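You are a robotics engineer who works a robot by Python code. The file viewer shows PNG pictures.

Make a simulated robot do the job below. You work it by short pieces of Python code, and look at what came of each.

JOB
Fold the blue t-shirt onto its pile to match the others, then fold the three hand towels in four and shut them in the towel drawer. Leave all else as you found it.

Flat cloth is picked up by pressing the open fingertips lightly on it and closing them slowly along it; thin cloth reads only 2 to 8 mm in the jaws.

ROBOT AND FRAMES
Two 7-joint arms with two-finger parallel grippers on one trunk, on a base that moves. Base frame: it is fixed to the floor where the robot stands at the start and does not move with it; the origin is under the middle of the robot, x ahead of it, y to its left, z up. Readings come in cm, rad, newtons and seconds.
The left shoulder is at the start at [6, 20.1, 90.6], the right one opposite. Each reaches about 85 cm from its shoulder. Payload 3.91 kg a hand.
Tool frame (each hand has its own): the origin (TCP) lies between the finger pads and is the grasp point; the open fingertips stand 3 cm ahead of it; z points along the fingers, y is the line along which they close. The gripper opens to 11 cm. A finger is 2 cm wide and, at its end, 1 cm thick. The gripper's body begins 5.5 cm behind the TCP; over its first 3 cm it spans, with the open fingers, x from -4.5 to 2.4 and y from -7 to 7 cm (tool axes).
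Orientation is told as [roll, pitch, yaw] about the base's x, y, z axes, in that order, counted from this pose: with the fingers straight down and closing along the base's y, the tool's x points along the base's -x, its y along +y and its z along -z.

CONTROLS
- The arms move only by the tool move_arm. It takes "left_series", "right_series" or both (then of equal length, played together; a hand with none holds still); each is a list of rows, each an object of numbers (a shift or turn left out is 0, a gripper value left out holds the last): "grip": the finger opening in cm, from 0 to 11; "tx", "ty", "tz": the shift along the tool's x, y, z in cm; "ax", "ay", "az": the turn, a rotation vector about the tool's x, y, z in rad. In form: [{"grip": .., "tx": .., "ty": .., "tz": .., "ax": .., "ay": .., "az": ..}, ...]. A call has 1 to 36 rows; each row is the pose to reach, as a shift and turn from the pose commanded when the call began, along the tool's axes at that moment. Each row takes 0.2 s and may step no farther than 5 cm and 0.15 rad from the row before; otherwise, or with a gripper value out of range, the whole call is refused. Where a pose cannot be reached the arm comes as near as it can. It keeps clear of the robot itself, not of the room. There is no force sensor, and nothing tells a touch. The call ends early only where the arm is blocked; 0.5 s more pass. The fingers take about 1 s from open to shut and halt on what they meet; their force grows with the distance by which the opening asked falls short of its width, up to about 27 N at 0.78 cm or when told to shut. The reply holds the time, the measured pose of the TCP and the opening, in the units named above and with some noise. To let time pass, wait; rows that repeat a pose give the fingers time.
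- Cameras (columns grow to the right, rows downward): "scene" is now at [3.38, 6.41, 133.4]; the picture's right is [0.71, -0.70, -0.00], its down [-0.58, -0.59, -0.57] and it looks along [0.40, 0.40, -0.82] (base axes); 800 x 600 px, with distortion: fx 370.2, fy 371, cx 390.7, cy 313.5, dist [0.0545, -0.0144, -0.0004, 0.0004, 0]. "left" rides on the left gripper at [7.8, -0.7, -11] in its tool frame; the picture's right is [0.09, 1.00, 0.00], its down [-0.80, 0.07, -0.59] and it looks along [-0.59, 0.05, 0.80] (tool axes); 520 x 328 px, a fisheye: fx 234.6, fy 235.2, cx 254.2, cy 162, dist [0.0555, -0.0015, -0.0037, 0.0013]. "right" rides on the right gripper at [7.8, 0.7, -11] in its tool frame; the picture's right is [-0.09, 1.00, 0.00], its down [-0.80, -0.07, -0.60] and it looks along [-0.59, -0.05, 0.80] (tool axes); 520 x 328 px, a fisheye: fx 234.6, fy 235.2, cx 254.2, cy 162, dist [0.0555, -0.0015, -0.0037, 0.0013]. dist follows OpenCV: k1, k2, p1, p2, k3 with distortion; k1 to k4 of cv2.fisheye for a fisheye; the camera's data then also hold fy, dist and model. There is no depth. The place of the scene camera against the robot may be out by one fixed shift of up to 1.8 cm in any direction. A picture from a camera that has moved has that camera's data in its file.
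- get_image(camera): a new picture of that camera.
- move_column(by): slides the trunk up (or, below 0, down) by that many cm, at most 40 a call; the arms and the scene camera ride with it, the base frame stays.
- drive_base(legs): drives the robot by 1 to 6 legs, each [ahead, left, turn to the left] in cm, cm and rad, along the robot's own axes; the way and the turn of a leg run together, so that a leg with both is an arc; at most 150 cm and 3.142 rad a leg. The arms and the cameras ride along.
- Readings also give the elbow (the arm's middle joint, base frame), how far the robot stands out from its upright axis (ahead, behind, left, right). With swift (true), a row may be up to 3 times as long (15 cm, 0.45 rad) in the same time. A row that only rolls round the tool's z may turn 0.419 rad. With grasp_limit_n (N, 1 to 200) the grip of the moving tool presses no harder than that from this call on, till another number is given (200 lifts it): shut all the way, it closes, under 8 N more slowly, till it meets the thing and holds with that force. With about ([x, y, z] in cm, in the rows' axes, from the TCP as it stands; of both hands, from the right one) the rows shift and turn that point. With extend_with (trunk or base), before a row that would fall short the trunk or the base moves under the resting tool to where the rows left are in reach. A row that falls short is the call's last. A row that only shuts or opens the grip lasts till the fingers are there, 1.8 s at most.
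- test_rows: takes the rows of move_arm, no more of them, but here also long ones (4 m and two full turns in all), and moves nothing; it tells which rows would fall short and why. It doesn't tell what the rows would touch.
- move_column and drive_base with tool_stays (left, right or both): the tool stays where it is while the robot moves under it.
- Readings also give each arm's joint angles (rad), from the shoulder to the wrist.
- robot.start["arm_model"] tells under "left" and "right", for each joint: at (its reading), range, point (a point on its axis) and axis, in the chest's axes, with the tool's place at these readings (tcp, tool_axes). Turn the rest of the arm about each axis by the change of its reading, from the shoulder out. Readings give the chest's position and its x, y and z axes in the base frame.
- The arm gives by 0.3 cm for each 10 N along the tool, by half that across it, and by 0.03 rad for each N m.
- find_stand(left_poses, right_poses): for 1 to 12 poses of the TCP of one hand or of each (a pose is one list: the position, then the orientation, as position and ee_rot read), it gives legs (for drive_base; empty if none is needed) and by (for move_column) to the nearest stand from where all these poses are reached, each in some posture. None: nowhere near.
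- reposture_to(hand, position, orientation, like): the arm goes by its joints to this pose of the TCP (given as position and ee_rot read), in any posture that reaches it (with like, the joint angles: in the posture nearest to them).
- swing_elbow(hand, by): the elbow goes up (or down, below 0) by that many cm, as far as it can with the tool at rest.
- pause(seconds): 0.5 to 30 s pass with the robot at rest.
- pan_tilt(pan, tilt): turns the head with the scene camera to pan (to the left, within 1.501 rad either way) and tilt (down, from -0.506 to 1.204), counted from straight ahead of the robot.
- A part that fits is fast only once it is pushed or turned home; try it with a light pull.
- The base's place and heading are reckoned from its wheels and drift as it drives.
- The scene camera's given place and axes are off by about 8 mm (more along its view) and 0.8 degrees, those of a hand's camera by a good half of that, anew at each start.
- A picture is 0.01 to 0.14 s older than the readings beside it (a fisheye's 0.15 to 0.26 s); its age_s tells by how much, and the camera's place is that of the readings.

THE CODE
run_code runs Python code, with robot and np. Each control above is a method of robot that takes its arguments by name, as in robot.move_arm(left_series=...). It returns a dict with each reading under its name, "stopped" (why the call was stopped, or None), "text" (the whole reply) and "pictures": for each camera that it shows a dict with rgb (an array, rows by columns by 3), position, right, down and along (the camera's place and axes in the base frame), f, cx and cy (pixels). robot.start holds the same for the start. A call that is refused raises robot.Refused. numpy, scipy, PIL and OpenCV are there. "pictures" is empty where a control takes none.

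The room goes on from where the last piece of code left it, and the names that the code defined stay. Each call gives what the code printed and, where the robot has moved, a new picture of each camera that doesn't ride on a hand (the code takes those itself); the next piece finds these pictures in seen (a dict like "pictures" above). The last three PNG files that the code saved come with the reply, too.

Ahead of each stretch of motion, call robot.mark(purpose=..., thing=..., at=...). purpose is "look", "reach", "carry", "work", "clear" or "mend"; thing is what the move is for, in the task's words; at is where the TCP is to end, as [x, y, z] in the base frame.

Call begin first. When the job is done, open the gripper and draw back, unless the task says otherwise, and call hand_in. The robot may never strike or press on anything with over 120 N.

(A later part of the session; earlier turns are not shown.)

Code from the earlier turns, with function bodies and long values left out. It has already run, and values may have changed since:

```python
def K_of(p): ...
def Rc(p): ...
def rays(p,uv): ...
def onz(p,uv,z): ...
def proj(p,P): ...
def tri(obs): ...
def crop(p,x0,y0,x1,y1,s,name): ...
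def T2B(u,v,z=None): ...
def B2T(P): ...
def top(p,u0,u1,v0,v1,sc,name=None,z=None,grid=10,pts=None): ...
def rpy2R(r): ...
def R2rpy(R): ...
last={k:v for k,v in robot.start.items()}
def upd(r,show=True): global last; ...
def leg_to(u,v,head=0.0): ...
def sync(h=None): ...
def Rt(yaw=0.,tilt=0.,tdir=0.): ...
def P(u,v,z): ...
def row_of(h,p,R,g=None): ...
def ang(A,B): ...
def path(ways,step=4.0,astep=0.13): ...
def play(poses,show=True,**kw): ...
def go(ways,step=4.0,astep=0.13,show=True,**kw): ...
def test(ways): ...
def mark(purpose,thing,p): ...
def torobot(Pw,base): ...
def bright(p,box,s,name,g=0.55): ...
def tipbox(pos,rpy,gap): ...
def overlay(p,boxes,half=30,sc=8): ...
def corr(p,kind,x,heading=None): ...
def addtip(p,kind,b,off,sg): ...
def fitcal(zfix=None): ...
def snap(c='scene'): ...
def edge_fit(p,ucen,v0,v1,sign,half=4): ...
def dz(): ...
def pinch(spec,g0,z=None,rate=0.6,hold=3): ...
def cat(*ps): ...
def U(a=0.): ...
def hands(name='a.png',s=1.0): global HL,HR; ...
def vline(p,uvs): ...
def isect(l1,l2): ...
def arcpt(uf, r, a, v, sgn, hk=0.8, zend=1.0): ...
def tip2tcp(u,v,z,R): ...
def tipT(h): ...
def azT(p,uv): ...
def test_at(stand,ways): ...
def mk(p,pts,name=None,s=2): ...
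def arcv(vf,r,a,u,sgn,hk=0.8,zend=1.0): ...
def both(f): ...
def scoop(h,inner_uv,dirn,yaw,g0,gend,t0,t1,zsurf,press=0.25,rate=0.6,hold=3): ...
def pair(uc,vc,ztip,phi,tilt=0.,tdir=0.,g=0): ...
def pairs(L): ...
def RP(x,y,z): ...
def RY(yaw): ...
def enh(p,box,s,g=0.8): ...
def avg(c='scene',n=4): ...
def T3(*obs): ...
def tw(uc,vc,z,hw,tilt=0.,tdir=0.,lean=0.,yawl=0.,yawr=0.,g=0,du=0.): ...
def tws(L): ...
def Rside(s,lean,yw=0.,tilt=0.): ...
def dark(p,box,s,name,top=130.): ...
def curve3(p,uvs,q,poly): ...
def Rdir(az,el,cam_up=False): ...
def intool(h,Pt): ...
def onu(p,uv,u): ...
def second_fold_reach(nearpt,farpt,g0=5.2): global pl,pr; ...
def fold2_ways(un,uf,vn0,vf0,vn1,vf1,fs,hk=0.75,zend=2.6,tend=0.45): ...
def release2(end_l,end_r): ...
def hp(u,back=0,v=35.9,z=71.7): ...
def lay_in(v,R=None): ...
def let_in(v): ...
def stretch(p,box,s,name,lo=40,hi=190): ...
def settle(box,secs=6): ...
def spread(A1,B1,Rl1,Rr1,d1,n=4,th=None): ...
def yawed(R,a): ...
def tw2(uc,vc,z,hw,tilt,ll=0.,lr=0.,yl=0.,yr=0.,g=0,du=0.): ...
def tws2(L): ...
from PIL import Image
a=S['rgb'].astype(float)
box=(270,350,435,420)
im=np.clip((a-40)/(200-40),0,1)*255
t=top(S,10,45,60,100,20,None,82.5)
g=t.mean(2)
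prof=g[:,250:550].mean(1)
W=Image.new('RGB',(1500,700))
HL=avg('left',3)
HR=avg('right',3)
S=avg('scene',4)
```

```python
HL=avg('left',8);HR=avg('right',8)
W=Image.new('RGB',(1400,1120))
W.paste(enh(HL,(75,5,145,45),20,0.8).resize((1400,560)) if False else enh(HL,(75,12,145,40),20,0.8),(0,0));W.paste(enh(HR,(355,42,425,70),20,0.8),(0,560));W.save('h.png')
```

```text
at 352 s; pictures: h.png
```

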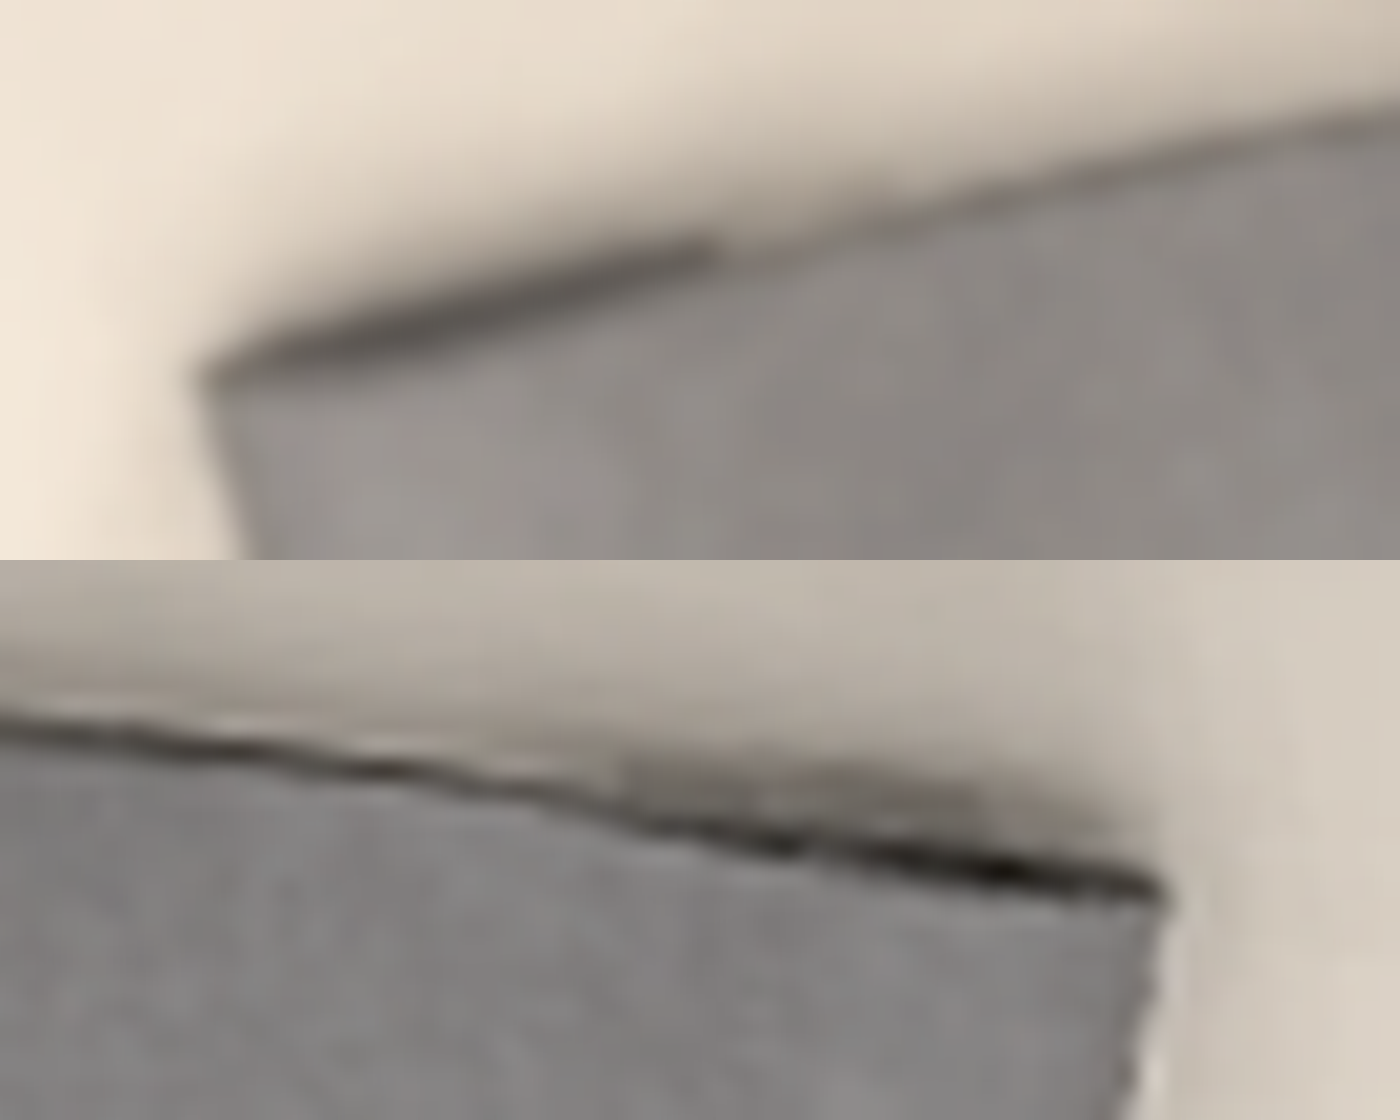

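```python
L=[(26,79,106,12.3,0.3,0.3,0.1,0.0),(18,79,118,12.3,0.25,0.3,0.1,0.1),(11,79,127.5,12.3,0.25,0.3,0.1,0.2),(7,79,128.5,12.3,0.25,0.3,0.1,0.25)]
print(test(tws2(L)))
```

```text
every row is in reach
at 352 s; pictures: scene
```

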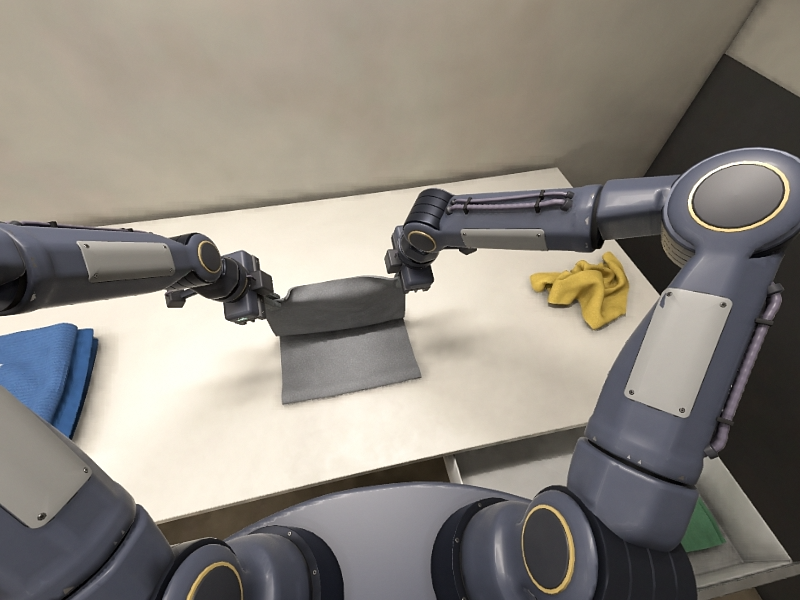

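```python
mark('mend','grey hand towel',tws2(L)['right'][-1][0])
r=go(tws2(L),step=[3,3,2.5,1.5])
import time
time.sleep(1.5)
HL=avg('left',2);HR=avg('right',2);S=avg('scene',3)
Image.fromarray(np.hstack([HL['rgb'],HR['rgb']]).astype(np.uint8)).resize((1560,492),Image.BICUBIC).save('h.png')
```

```text
t 356.2 stopped None base [4.26, 78.93, 0.059] chest z 114.06
  left T [  6.1  92.3 131.2] rot [ 0.18 -0.35 -1.23] gap 0.62 q [-0.31 -0.33  0.19  1.82 -0.12  1.44 -0.8 ]
  right T [  6.3  66.4 131.4] rot [-0.25 -0.1   1.76] gap 0.4 q [ 0.5  -0.22  1.05  1.7  -0.12  1.46 -1.17]
at 358 s; pictures: scene, h.png
```

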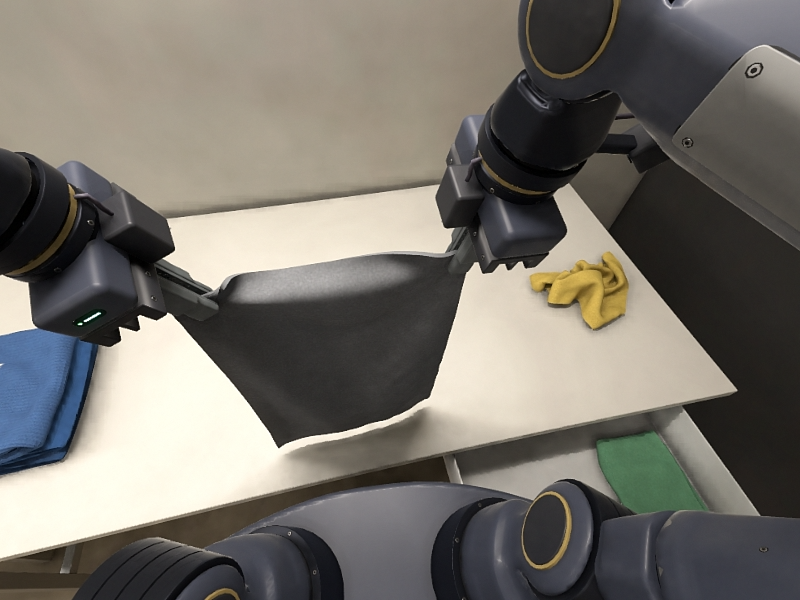

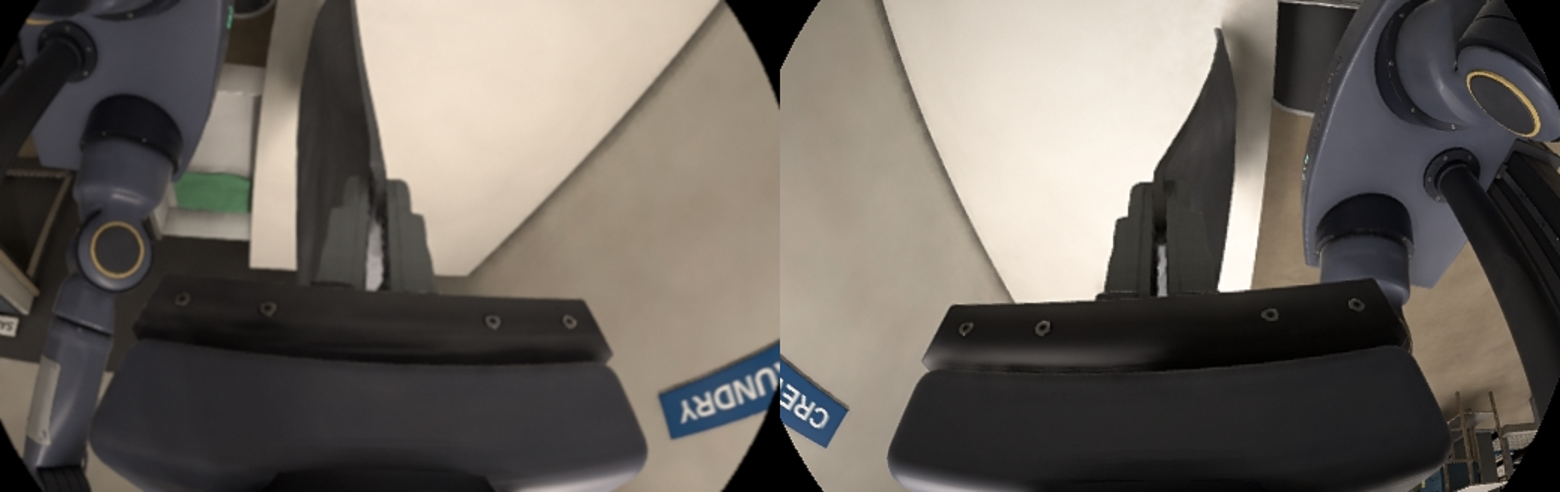

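```python
HR=snap('right');S=snap('scene')
W=Image.new('RGB',(1400,700));W.paste(enh(S,(260,360,460,470),4),(0,0));W.paste(enh(HR,(240,0,340,100),6),(800,0));W.save('h.png')
print(T3((S,(430,398)),(HR,(291.3,18))))
```

```text
[ 8.7 65.1 88. ] [0.1, 0.1]
[ 8.66837553 65.1472497  87.95      ]
at 359 s; pictures: h.png
```

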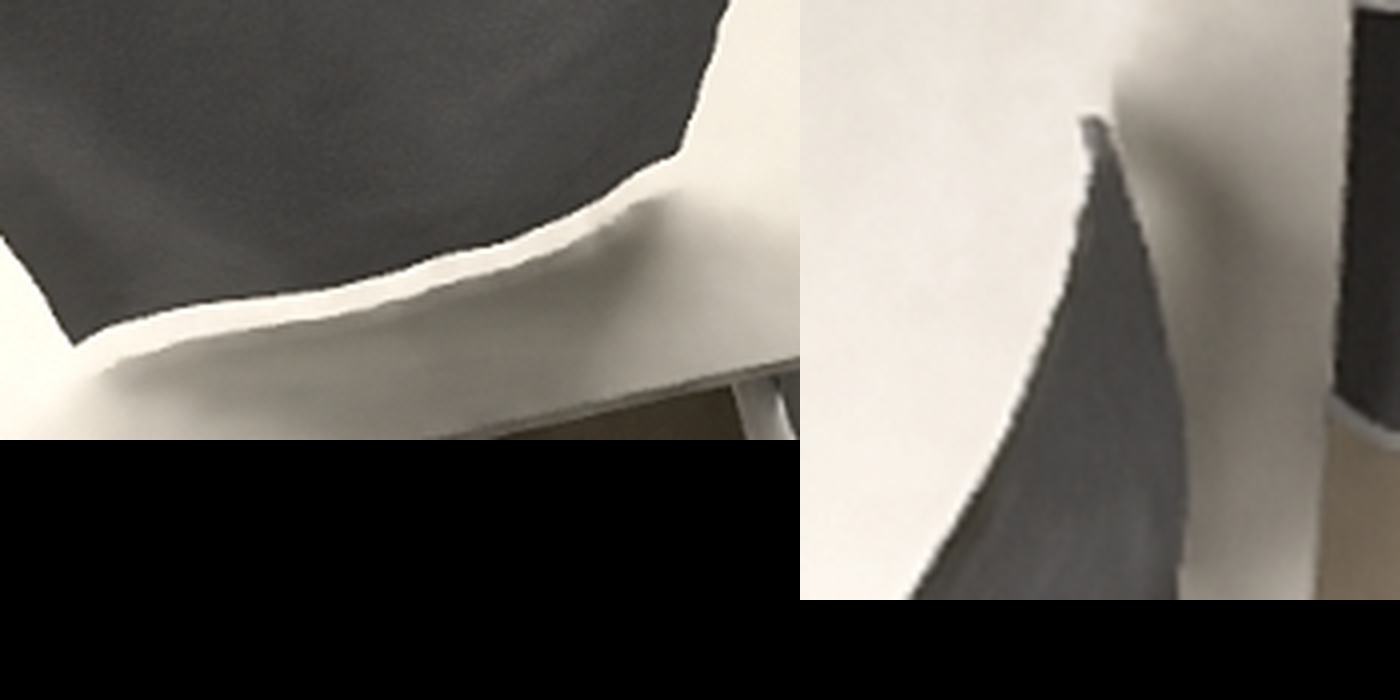

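```python
L=[(8,79,124.5,12.3,0.25,0.3,0.1,0.25),(15,79,122,12.3,0.27,0.3,0.1,0.25),(22,79,119,12.3,0.3,0.3,0.1,0.25),(30,79,112.5,12.3,0.33,0.3,0.1,0.25),(38,79,105,12.3,0.36,0.3,0.1,0.25),(47.5,79,97.5,12.3,0.4,0.3,0.1,0.25)]
mark('mend','grey hand towel',tws2(L)['right'][-1][0])
r=go(tws2(L),step=[1.5,2.3,2.5,2.7,2.7,2.5])
S=avg('scene',4)
top(S,5,60,55,105,14,'t1.png',82.5,10)
```

```text
t 365.1 stopped None base [4.25, 78.93, 0.059] chest z 114.0
  left T [ 46.4  92.3 100.1] rot [ 0.34 -0.37 -1.29] gap 0.62 q [ 0.07  0.91  0.02  1.17 -0.09  0.65 -1.35]
  right T [ 46.4  66.4 100.4] rot [-0.4  -0.1   1.77] gap 0.4 q [ 0.08  1.22  0.74  0.91 -1.16  1.02 -1.06]
at 366 s; pictures: scene, t1.png
```

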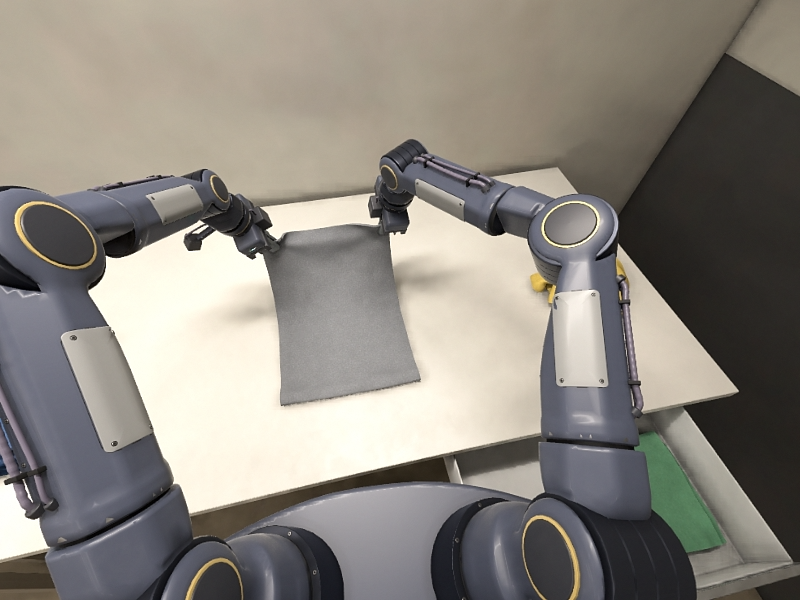

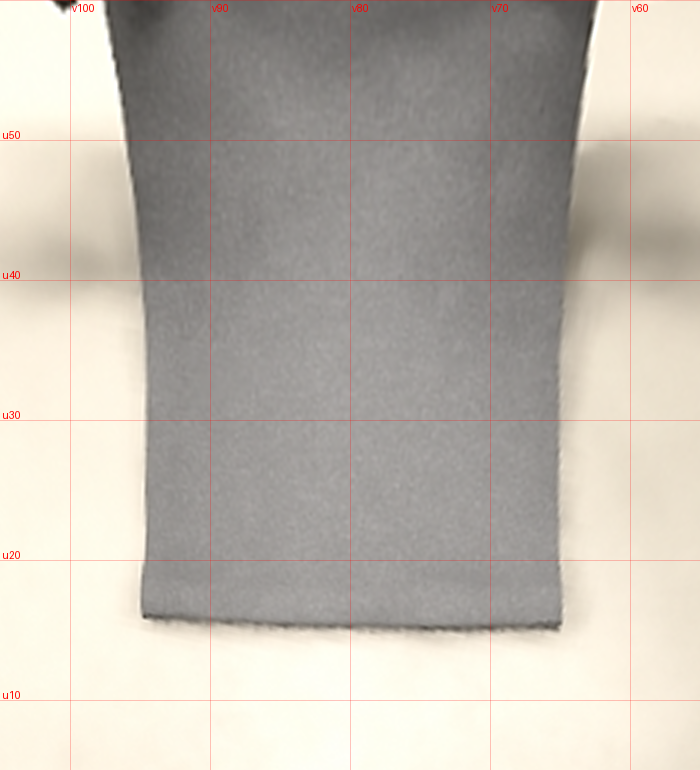

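```python
import os,glob
W=Image.new('RGB',(1500,900));W.paste(enh(HR,(275,8,310,53),20,0.7),(0,0));W.paste(enh(HL,(195,0,255,60),13,0.6),(720,0));W.save('h.png')
print([(f,int(os.path.getmtime(f))%100000) for f in sorted(glob.glob('*.png'),key=os.path.getmtime)])
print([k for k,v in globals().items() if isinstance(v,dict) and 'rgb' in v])
```

```text
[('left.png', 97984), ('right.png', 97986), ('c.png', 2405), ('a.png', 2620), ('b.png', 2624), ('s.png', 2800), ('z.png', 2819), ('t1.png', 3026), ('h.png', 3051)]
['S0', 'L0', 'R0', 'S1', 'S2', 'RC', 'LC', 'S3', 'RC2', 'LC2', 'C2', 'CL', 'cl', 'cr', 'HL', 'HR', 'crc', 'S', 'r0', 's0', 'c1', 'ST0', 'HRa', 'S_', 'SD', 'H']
at 366 s; pictures: h.png
```

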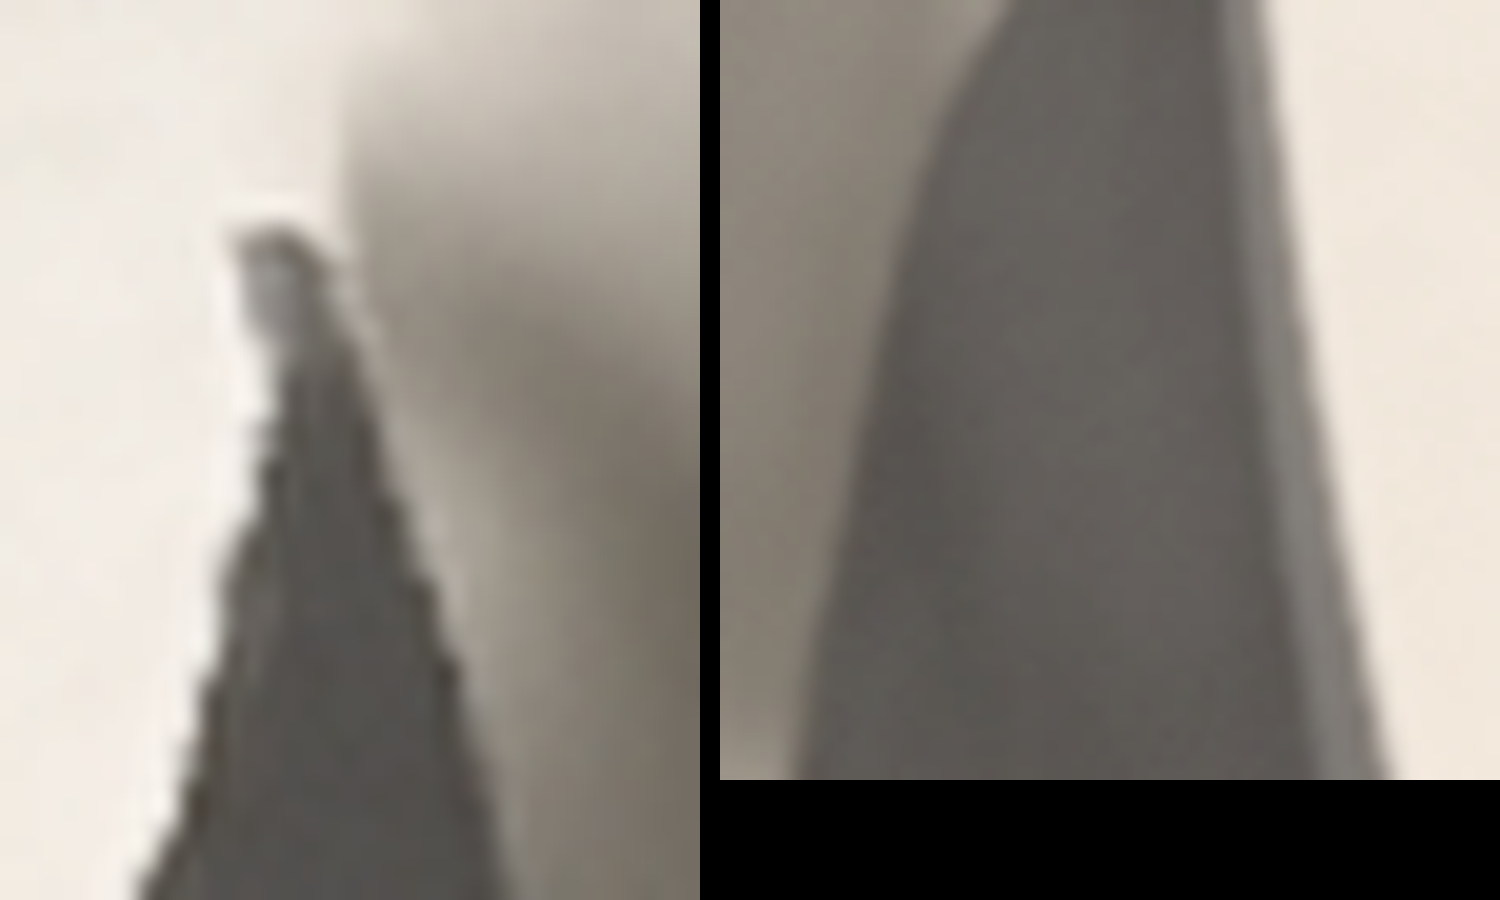

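```python
def LL(u,z,tilt,vc=81,yl=0.25):return (u,vc,z,12.3,tilt,0.3,0.1,yl)
for tl in (0.2,0,-0.2,-0.35):
    L=[LL(30,108,0.3,80),LL(14,123,0.2),LL(5,126,(0.2+tl)/2),LL(-3,126,tl),LL(-3,114,tl),LL(8,112,0.1),LL(16,108,0.2)]
    print(tl,test(tws2(L)))
print(last['text'][-1500:])
```

```text
0.2 every row is in reach
0 every row is in reach
-0.2 every row is in reach
-0.35 every row is in reach
time: 365.1
left_position: [71.31, 102.66, 100.08]
left_ee_rot: [0.338, -0.366, -1.286]
left_finger_gap: 0.62
left_joint angles: [0.066, 0.909, 0.021, 1.168, -0.093, 0.649, -1.351]
left_elbow: [34.96, 109.93, 132.73]
right_position: [75.54, 77.16, 100.35]
right_ee_rot: [-0.397, -0.095, 1.77]
right_finger_gap: 0.4
right_joint angles: [0.077, 1.222, 0.74, 0.906, -1.155, 1.016, -1.059]
right_elbow: [43.2, 55.05, 124.23]
left joints allow a turn about the tool's z of: [2.094, -4.887]
right joints allow a turn about the tool's z of: [4.712, -1.92]
trunk travel left (down, up): [-58.5, 0.5]
robot x, y, heading: [4.25, 78.93, 0.059]
stands out: [74.6, 28.7, 35.5, 34.5]
chest position: [4.47, 79.11, 114.0]
chest axes: [[0.9983, 0.0574, -0.003], [-0.0574, 0.9983, -0.0003], [0.003, 0.0005, 1.0]]
head pan, tilt: [-0.099, 0.949]
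at 366 s; pictures: scene
```

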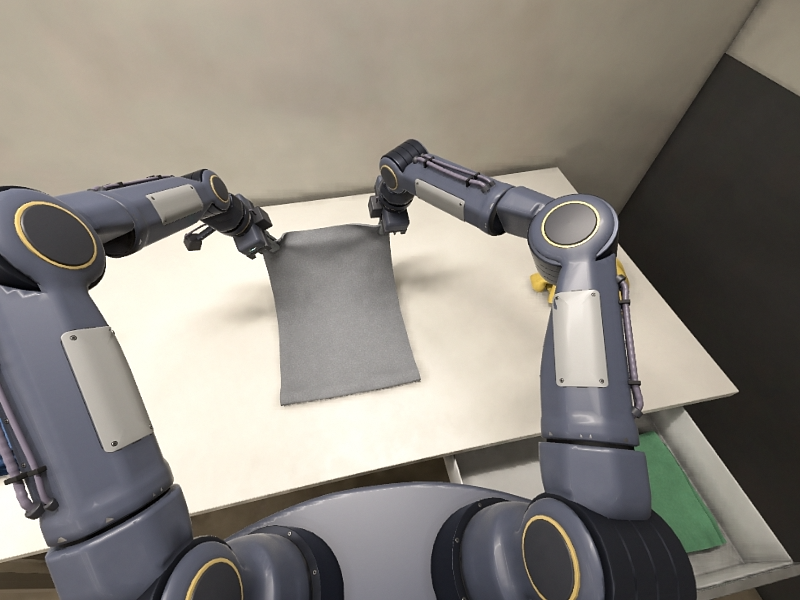

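```python
L=[LL(32,108,0.3,80),LL(16,122,0.2),LL(7,125.5,0.05),LL(0,125.5,-0.1),LL(-4.5,125,-0.2)]
mark('mend','grey hand towel',tws2(L)['right'][-1][0])
r=go(tws2(L),step=[3.5,3.5,2.5,1.8,1.1])
time.sleep(1.0)
HL=snap('left');HR=snap('right');S=snap('scene')
Image.fromarray(np.hstack([HL['rgb'],HR['rgb']]).astype(np.uint8)).resize((1560,492),Image.BICUBIC).save('h.png')
```

```text
t 371.1 stopped None base [4.26, 78.93, 0.059] chest z 114.06
  left T [ -4.1  94.3 127.7] rot [-0.27 -0.23 -1.1 ] gap 0.62 q [-0.26 -0.42  0.16  1.96  0.1   1.76 -0.75]
  right T [ -3.9  68.4 127.9] rot [ 0.2  -0.1   1.72] gap 0.38 q [ 0.47 -0.23  1.09  1.82  0.09  1.75 -1.06]
at 372 s; pictures: scene, h.png
```

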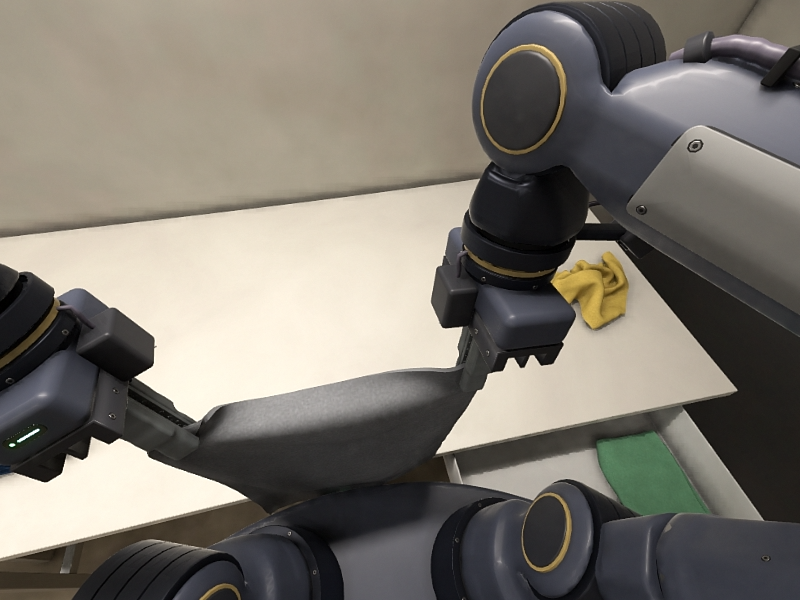

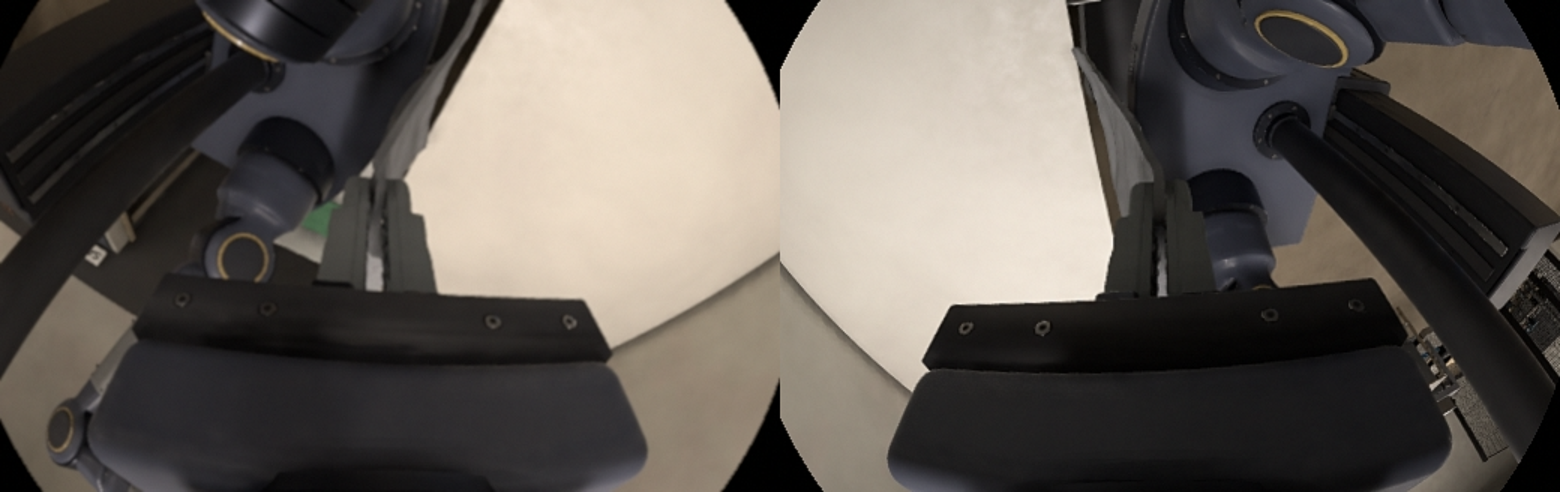

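```python
HR=snap('right');HL=snap('left')
W=Image.new('RGB',(1400,900));W.paste(enh(HR,(175,15,245,105),10,0.6),(0,0));W.paste(enh(HL,(265,0,345,100),8.75,0.6),(700,0));W.save('h.png')
print(B2T(HR['position']),B2T(HL['position']))
print(onz(HR,(195.5,32),84.5),onz(HR,(195,40),82))
```

```text
[ -2.53578784  59.37231106 137.99443465] [ -4.64379624 104.66801038 136.6779317 ]
[[29.23207012 71.03220483 84.5       ]] [[29.43518632 73.2919021  82.        ]]
at 373 s; pictures: h.png
```

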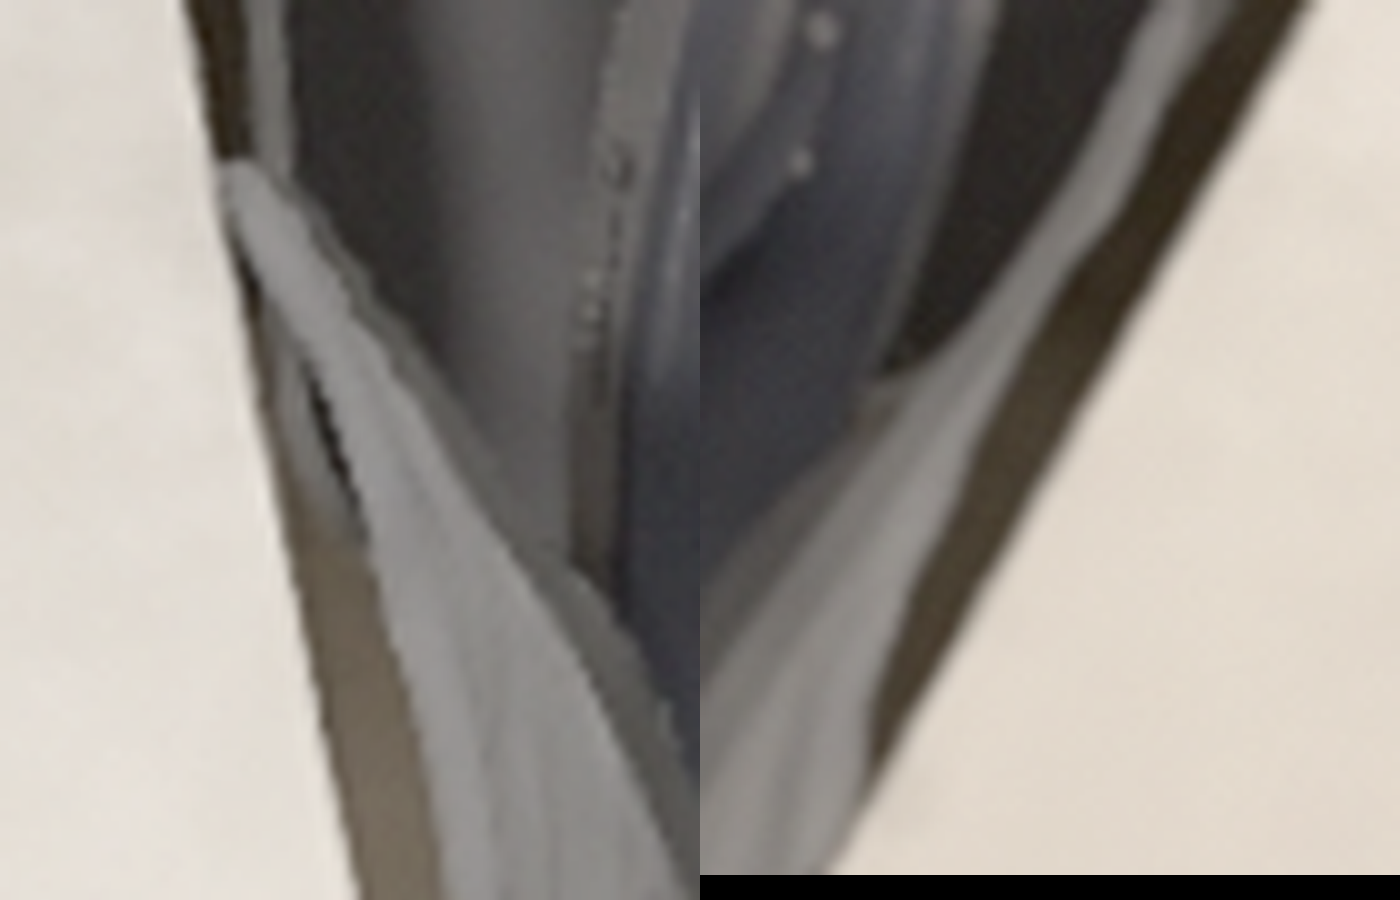

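```python
L=[LL(-5.8,124.8,-0.22),LL(-5.8,124,-0.22),LL(-5.6,120,-0.22),LL(-2.5,114.5,-0.15),LL(5,112,0.0),LL(12,109,0.15),LL(19,103.5,0.25)]
print(test(tws2(L)))
r=go(tws2(L[:4]),step=[0.5,0.5,1.4,1.6])
HL=snap('left');HR=snap('right');S=snap('scene')
Image.fromarray(np.hstack([HL['rgb'],HR['rgb']]).astype(np.uint8)).resize((1560,492),Image.BICUBIC).save('h.png')
```

```text
every row is in reach
t 376.5 stopped None base [4.26, 78.93, 0.059] chest z 114.18
  left T [ -2.1  94.2 117.2] rot [-0.23 -0.26 -1.11] gap 0.62 q [-0.24 -0.39  0.05  2.26  0.02  1.39 -0.91]
  right T [ -2.   68.4 117.5] rot [ 0.15 -0.1   1.72] gap 0.38 q [ 0.51 -0.1   1.14  2.11 -0.03  1.36 -1.01]
at 377 s; pictures: scene, h.png
```

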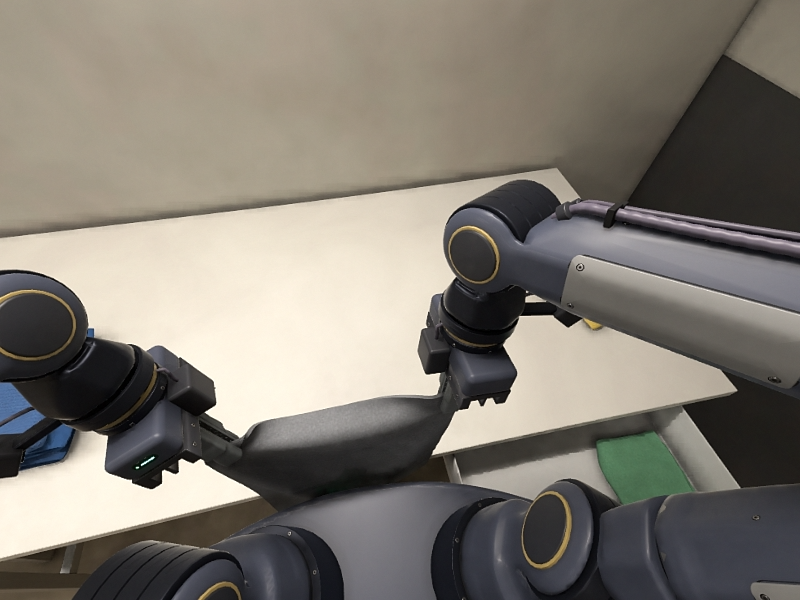

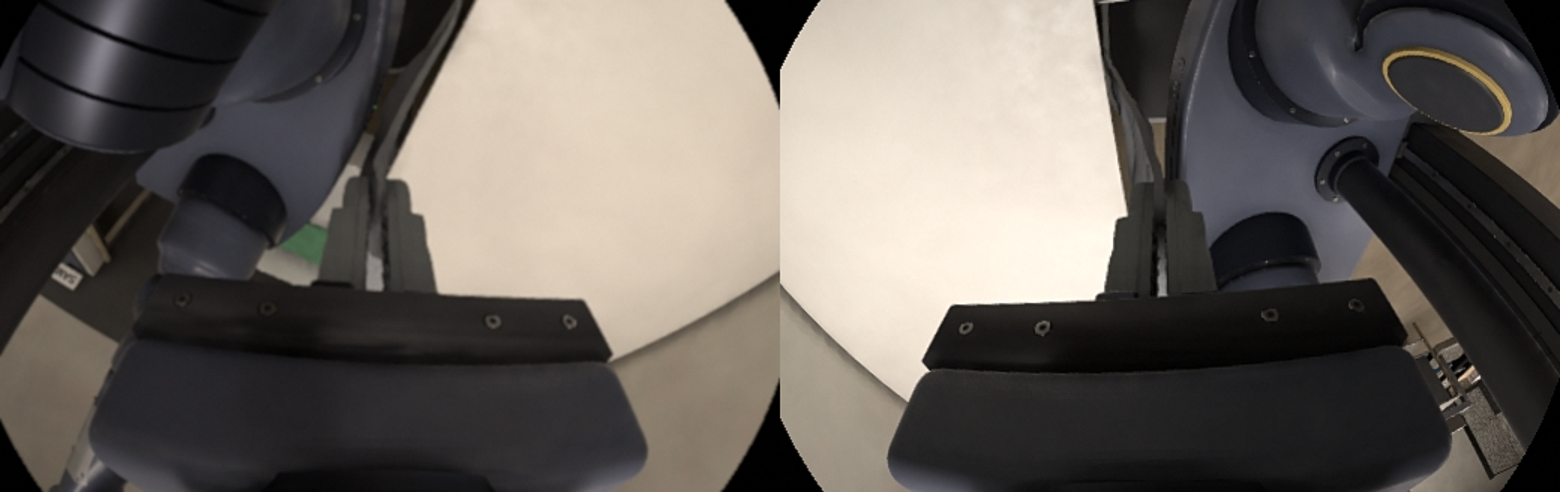

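```python
L=[LL(5,112,0.0),LL(12,108.5,0.15),LL(19,103.5,0.25),LL(26,99,0.3)]
r=go(tws2(L),step=[2.2,2.2,2.2,1.6])
HL=snap('left');HR=snap('right');S=snap('scene')
Image.fromarray(np.hstack([HL['rgb'],HR['rgb']]).astype(np.uint8)).resize((1560,492),Image.BICUBIC).save('h.png')
enh(S,(240,420,480,530),6,0.7).save('z.png')
```

```text
t 382.8 stopped None base [4.26, 78.93, 0.059] chest z 114.17
  left T [ 25.1  94.4 101.7] rot [ 0.23 -0.36 -1.25] gap 0.62 q [ 0.    0.42 -0.08  1.99 -0.03  0.41 -1.37]
  right T [ 25.3  68.3 101.9] rot [-0.3  -0.1   1.76] gap 0.38 q [ 0.19  0.77  0.72  1.81 -1.16  0.86 -0.55]
at 383 s; pictures: scene, h.png, z.png
```

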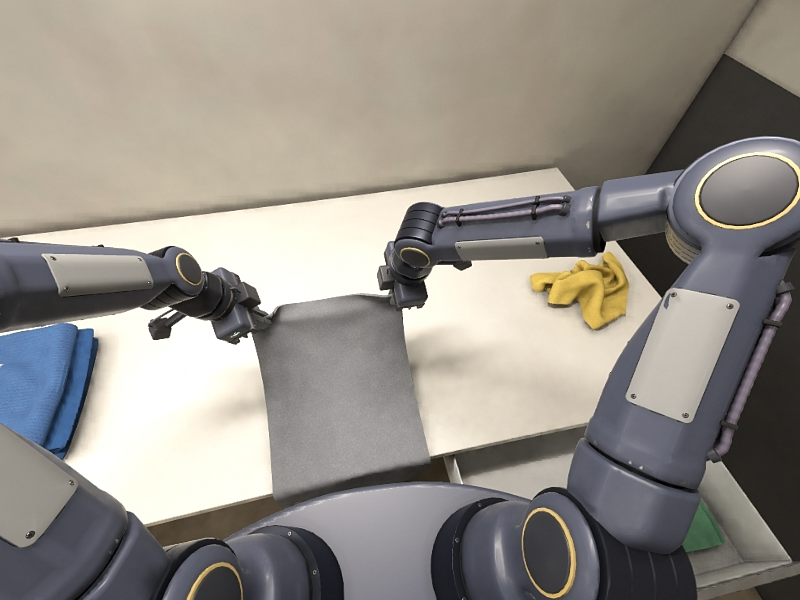

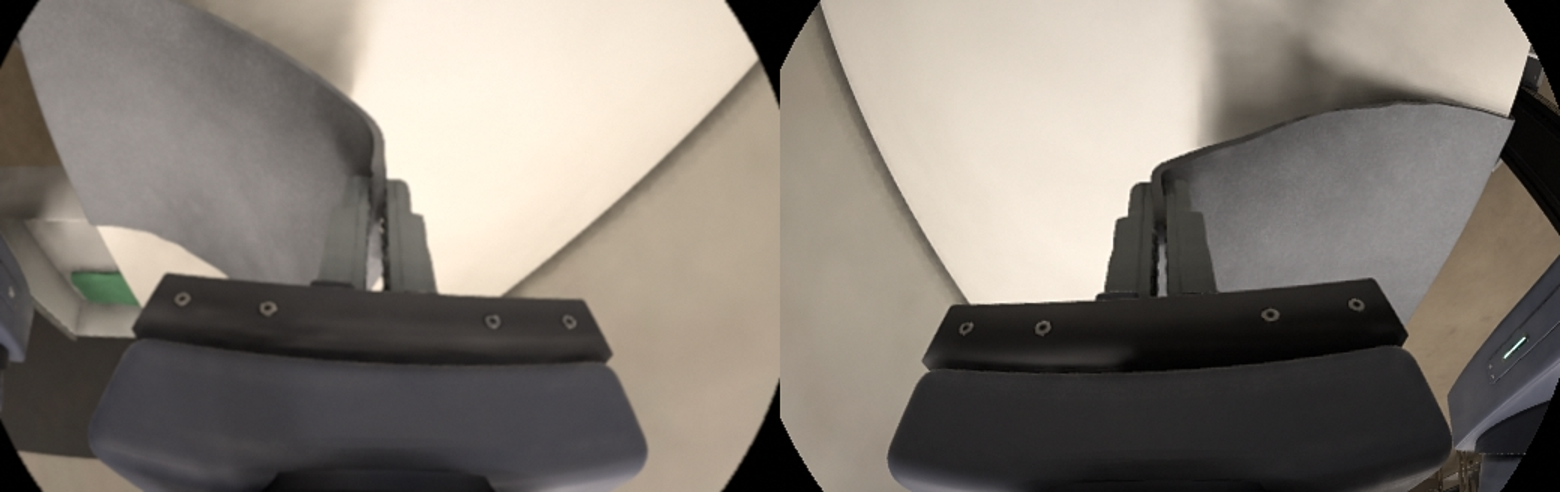

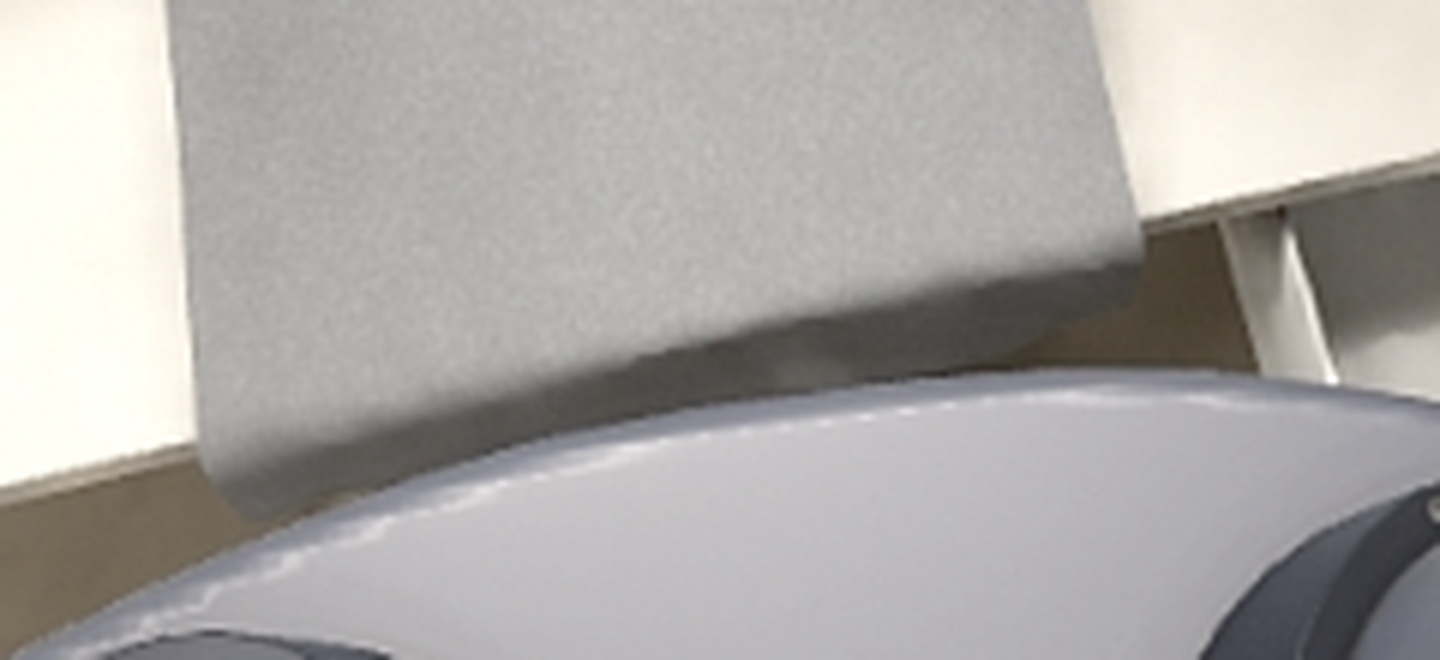

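```python
L=[LL(31,98.5,0.32),LL(38,98,0.35),LL(47.5,97.5,0.4)]
r=go(tws2(L),step=[0.7,1.0,2.2])
S=avg('scene',4)
top(S,5,60,55,105,14,'t1.png',82.5,10)
```

```text
t 389.4 stopped None base [4.26, 78.93, 0.059] chest z 114.07
  left T [ 46.3  94.3 100. ] rot [ 0.34 -0.37 -1.29] gap 0.62 q [ 0.09  0.9  -0.    1.16 -0.03  0.66 -1.43]
  right T [ 46.4  68.3 100.3] rot [-0.4  -0.09  1.77] gap 0.38 q [ 0.03  1.23  0.7   0.89 -1.13  1.01 -1.03]
at 390 s; pictures: scene, t1.png
```

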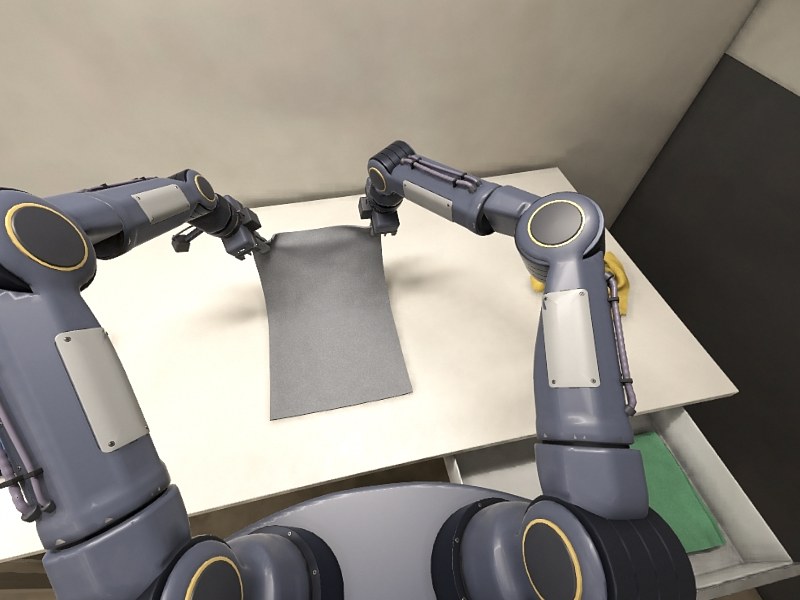

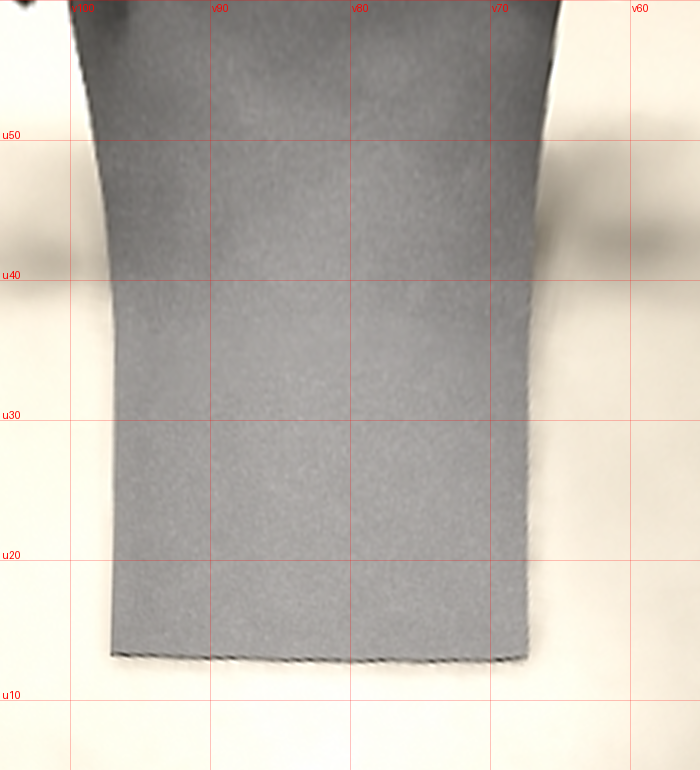

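```python
vc=81.2
L=[(42,81,99,12.3,0.38,0.3,0.1,0.2),(34,81,99.5,12.3,0.35,0.3,0.1,0.05),(28,vc,96.8,12.35,0.38,0.28,0.1,-0.1),(21.5,vc,91.5,12.4,0.45,0.25,0.08,-0.3),(18.2,vc,87,12.4,0.52,0.25,0.05,-0.45)]
Lend=[(16.7,vc,84.2,12.4,0.6,0.25,0.05,-0.5)]
print(test(tws2(L+Lend)))
mark('work','grey hand towel',tws2(Lend)['right'][-1][0])
r=go(tws2(L),step=[2.5,2.5,2.3,2,1.5])
hands('h.png');S=avg('scene',3)
top(S,5,50,60,105,16,'t1.png',83,10)
```

```text
every row is in reach
t 394.3 stopped None base [4.26, 78.93, 0.059] chest z 114.18
  left T [16.7 94.4 89.6] rot [ 0.57  0.02 -1.92] gap 0.61 q [-0.06  0.76 -0.3   2.4  -0.3  -0.56 -1.88]
  right T [16.8 68.6 89.6] rot [-0.52 -0.04  1.75] gap 0.38 q [ 0.14  0.99  0.49  2.24 -2.26  0.86  0.53]
at 395 s; pictures: scene, h.png, t1.png
```

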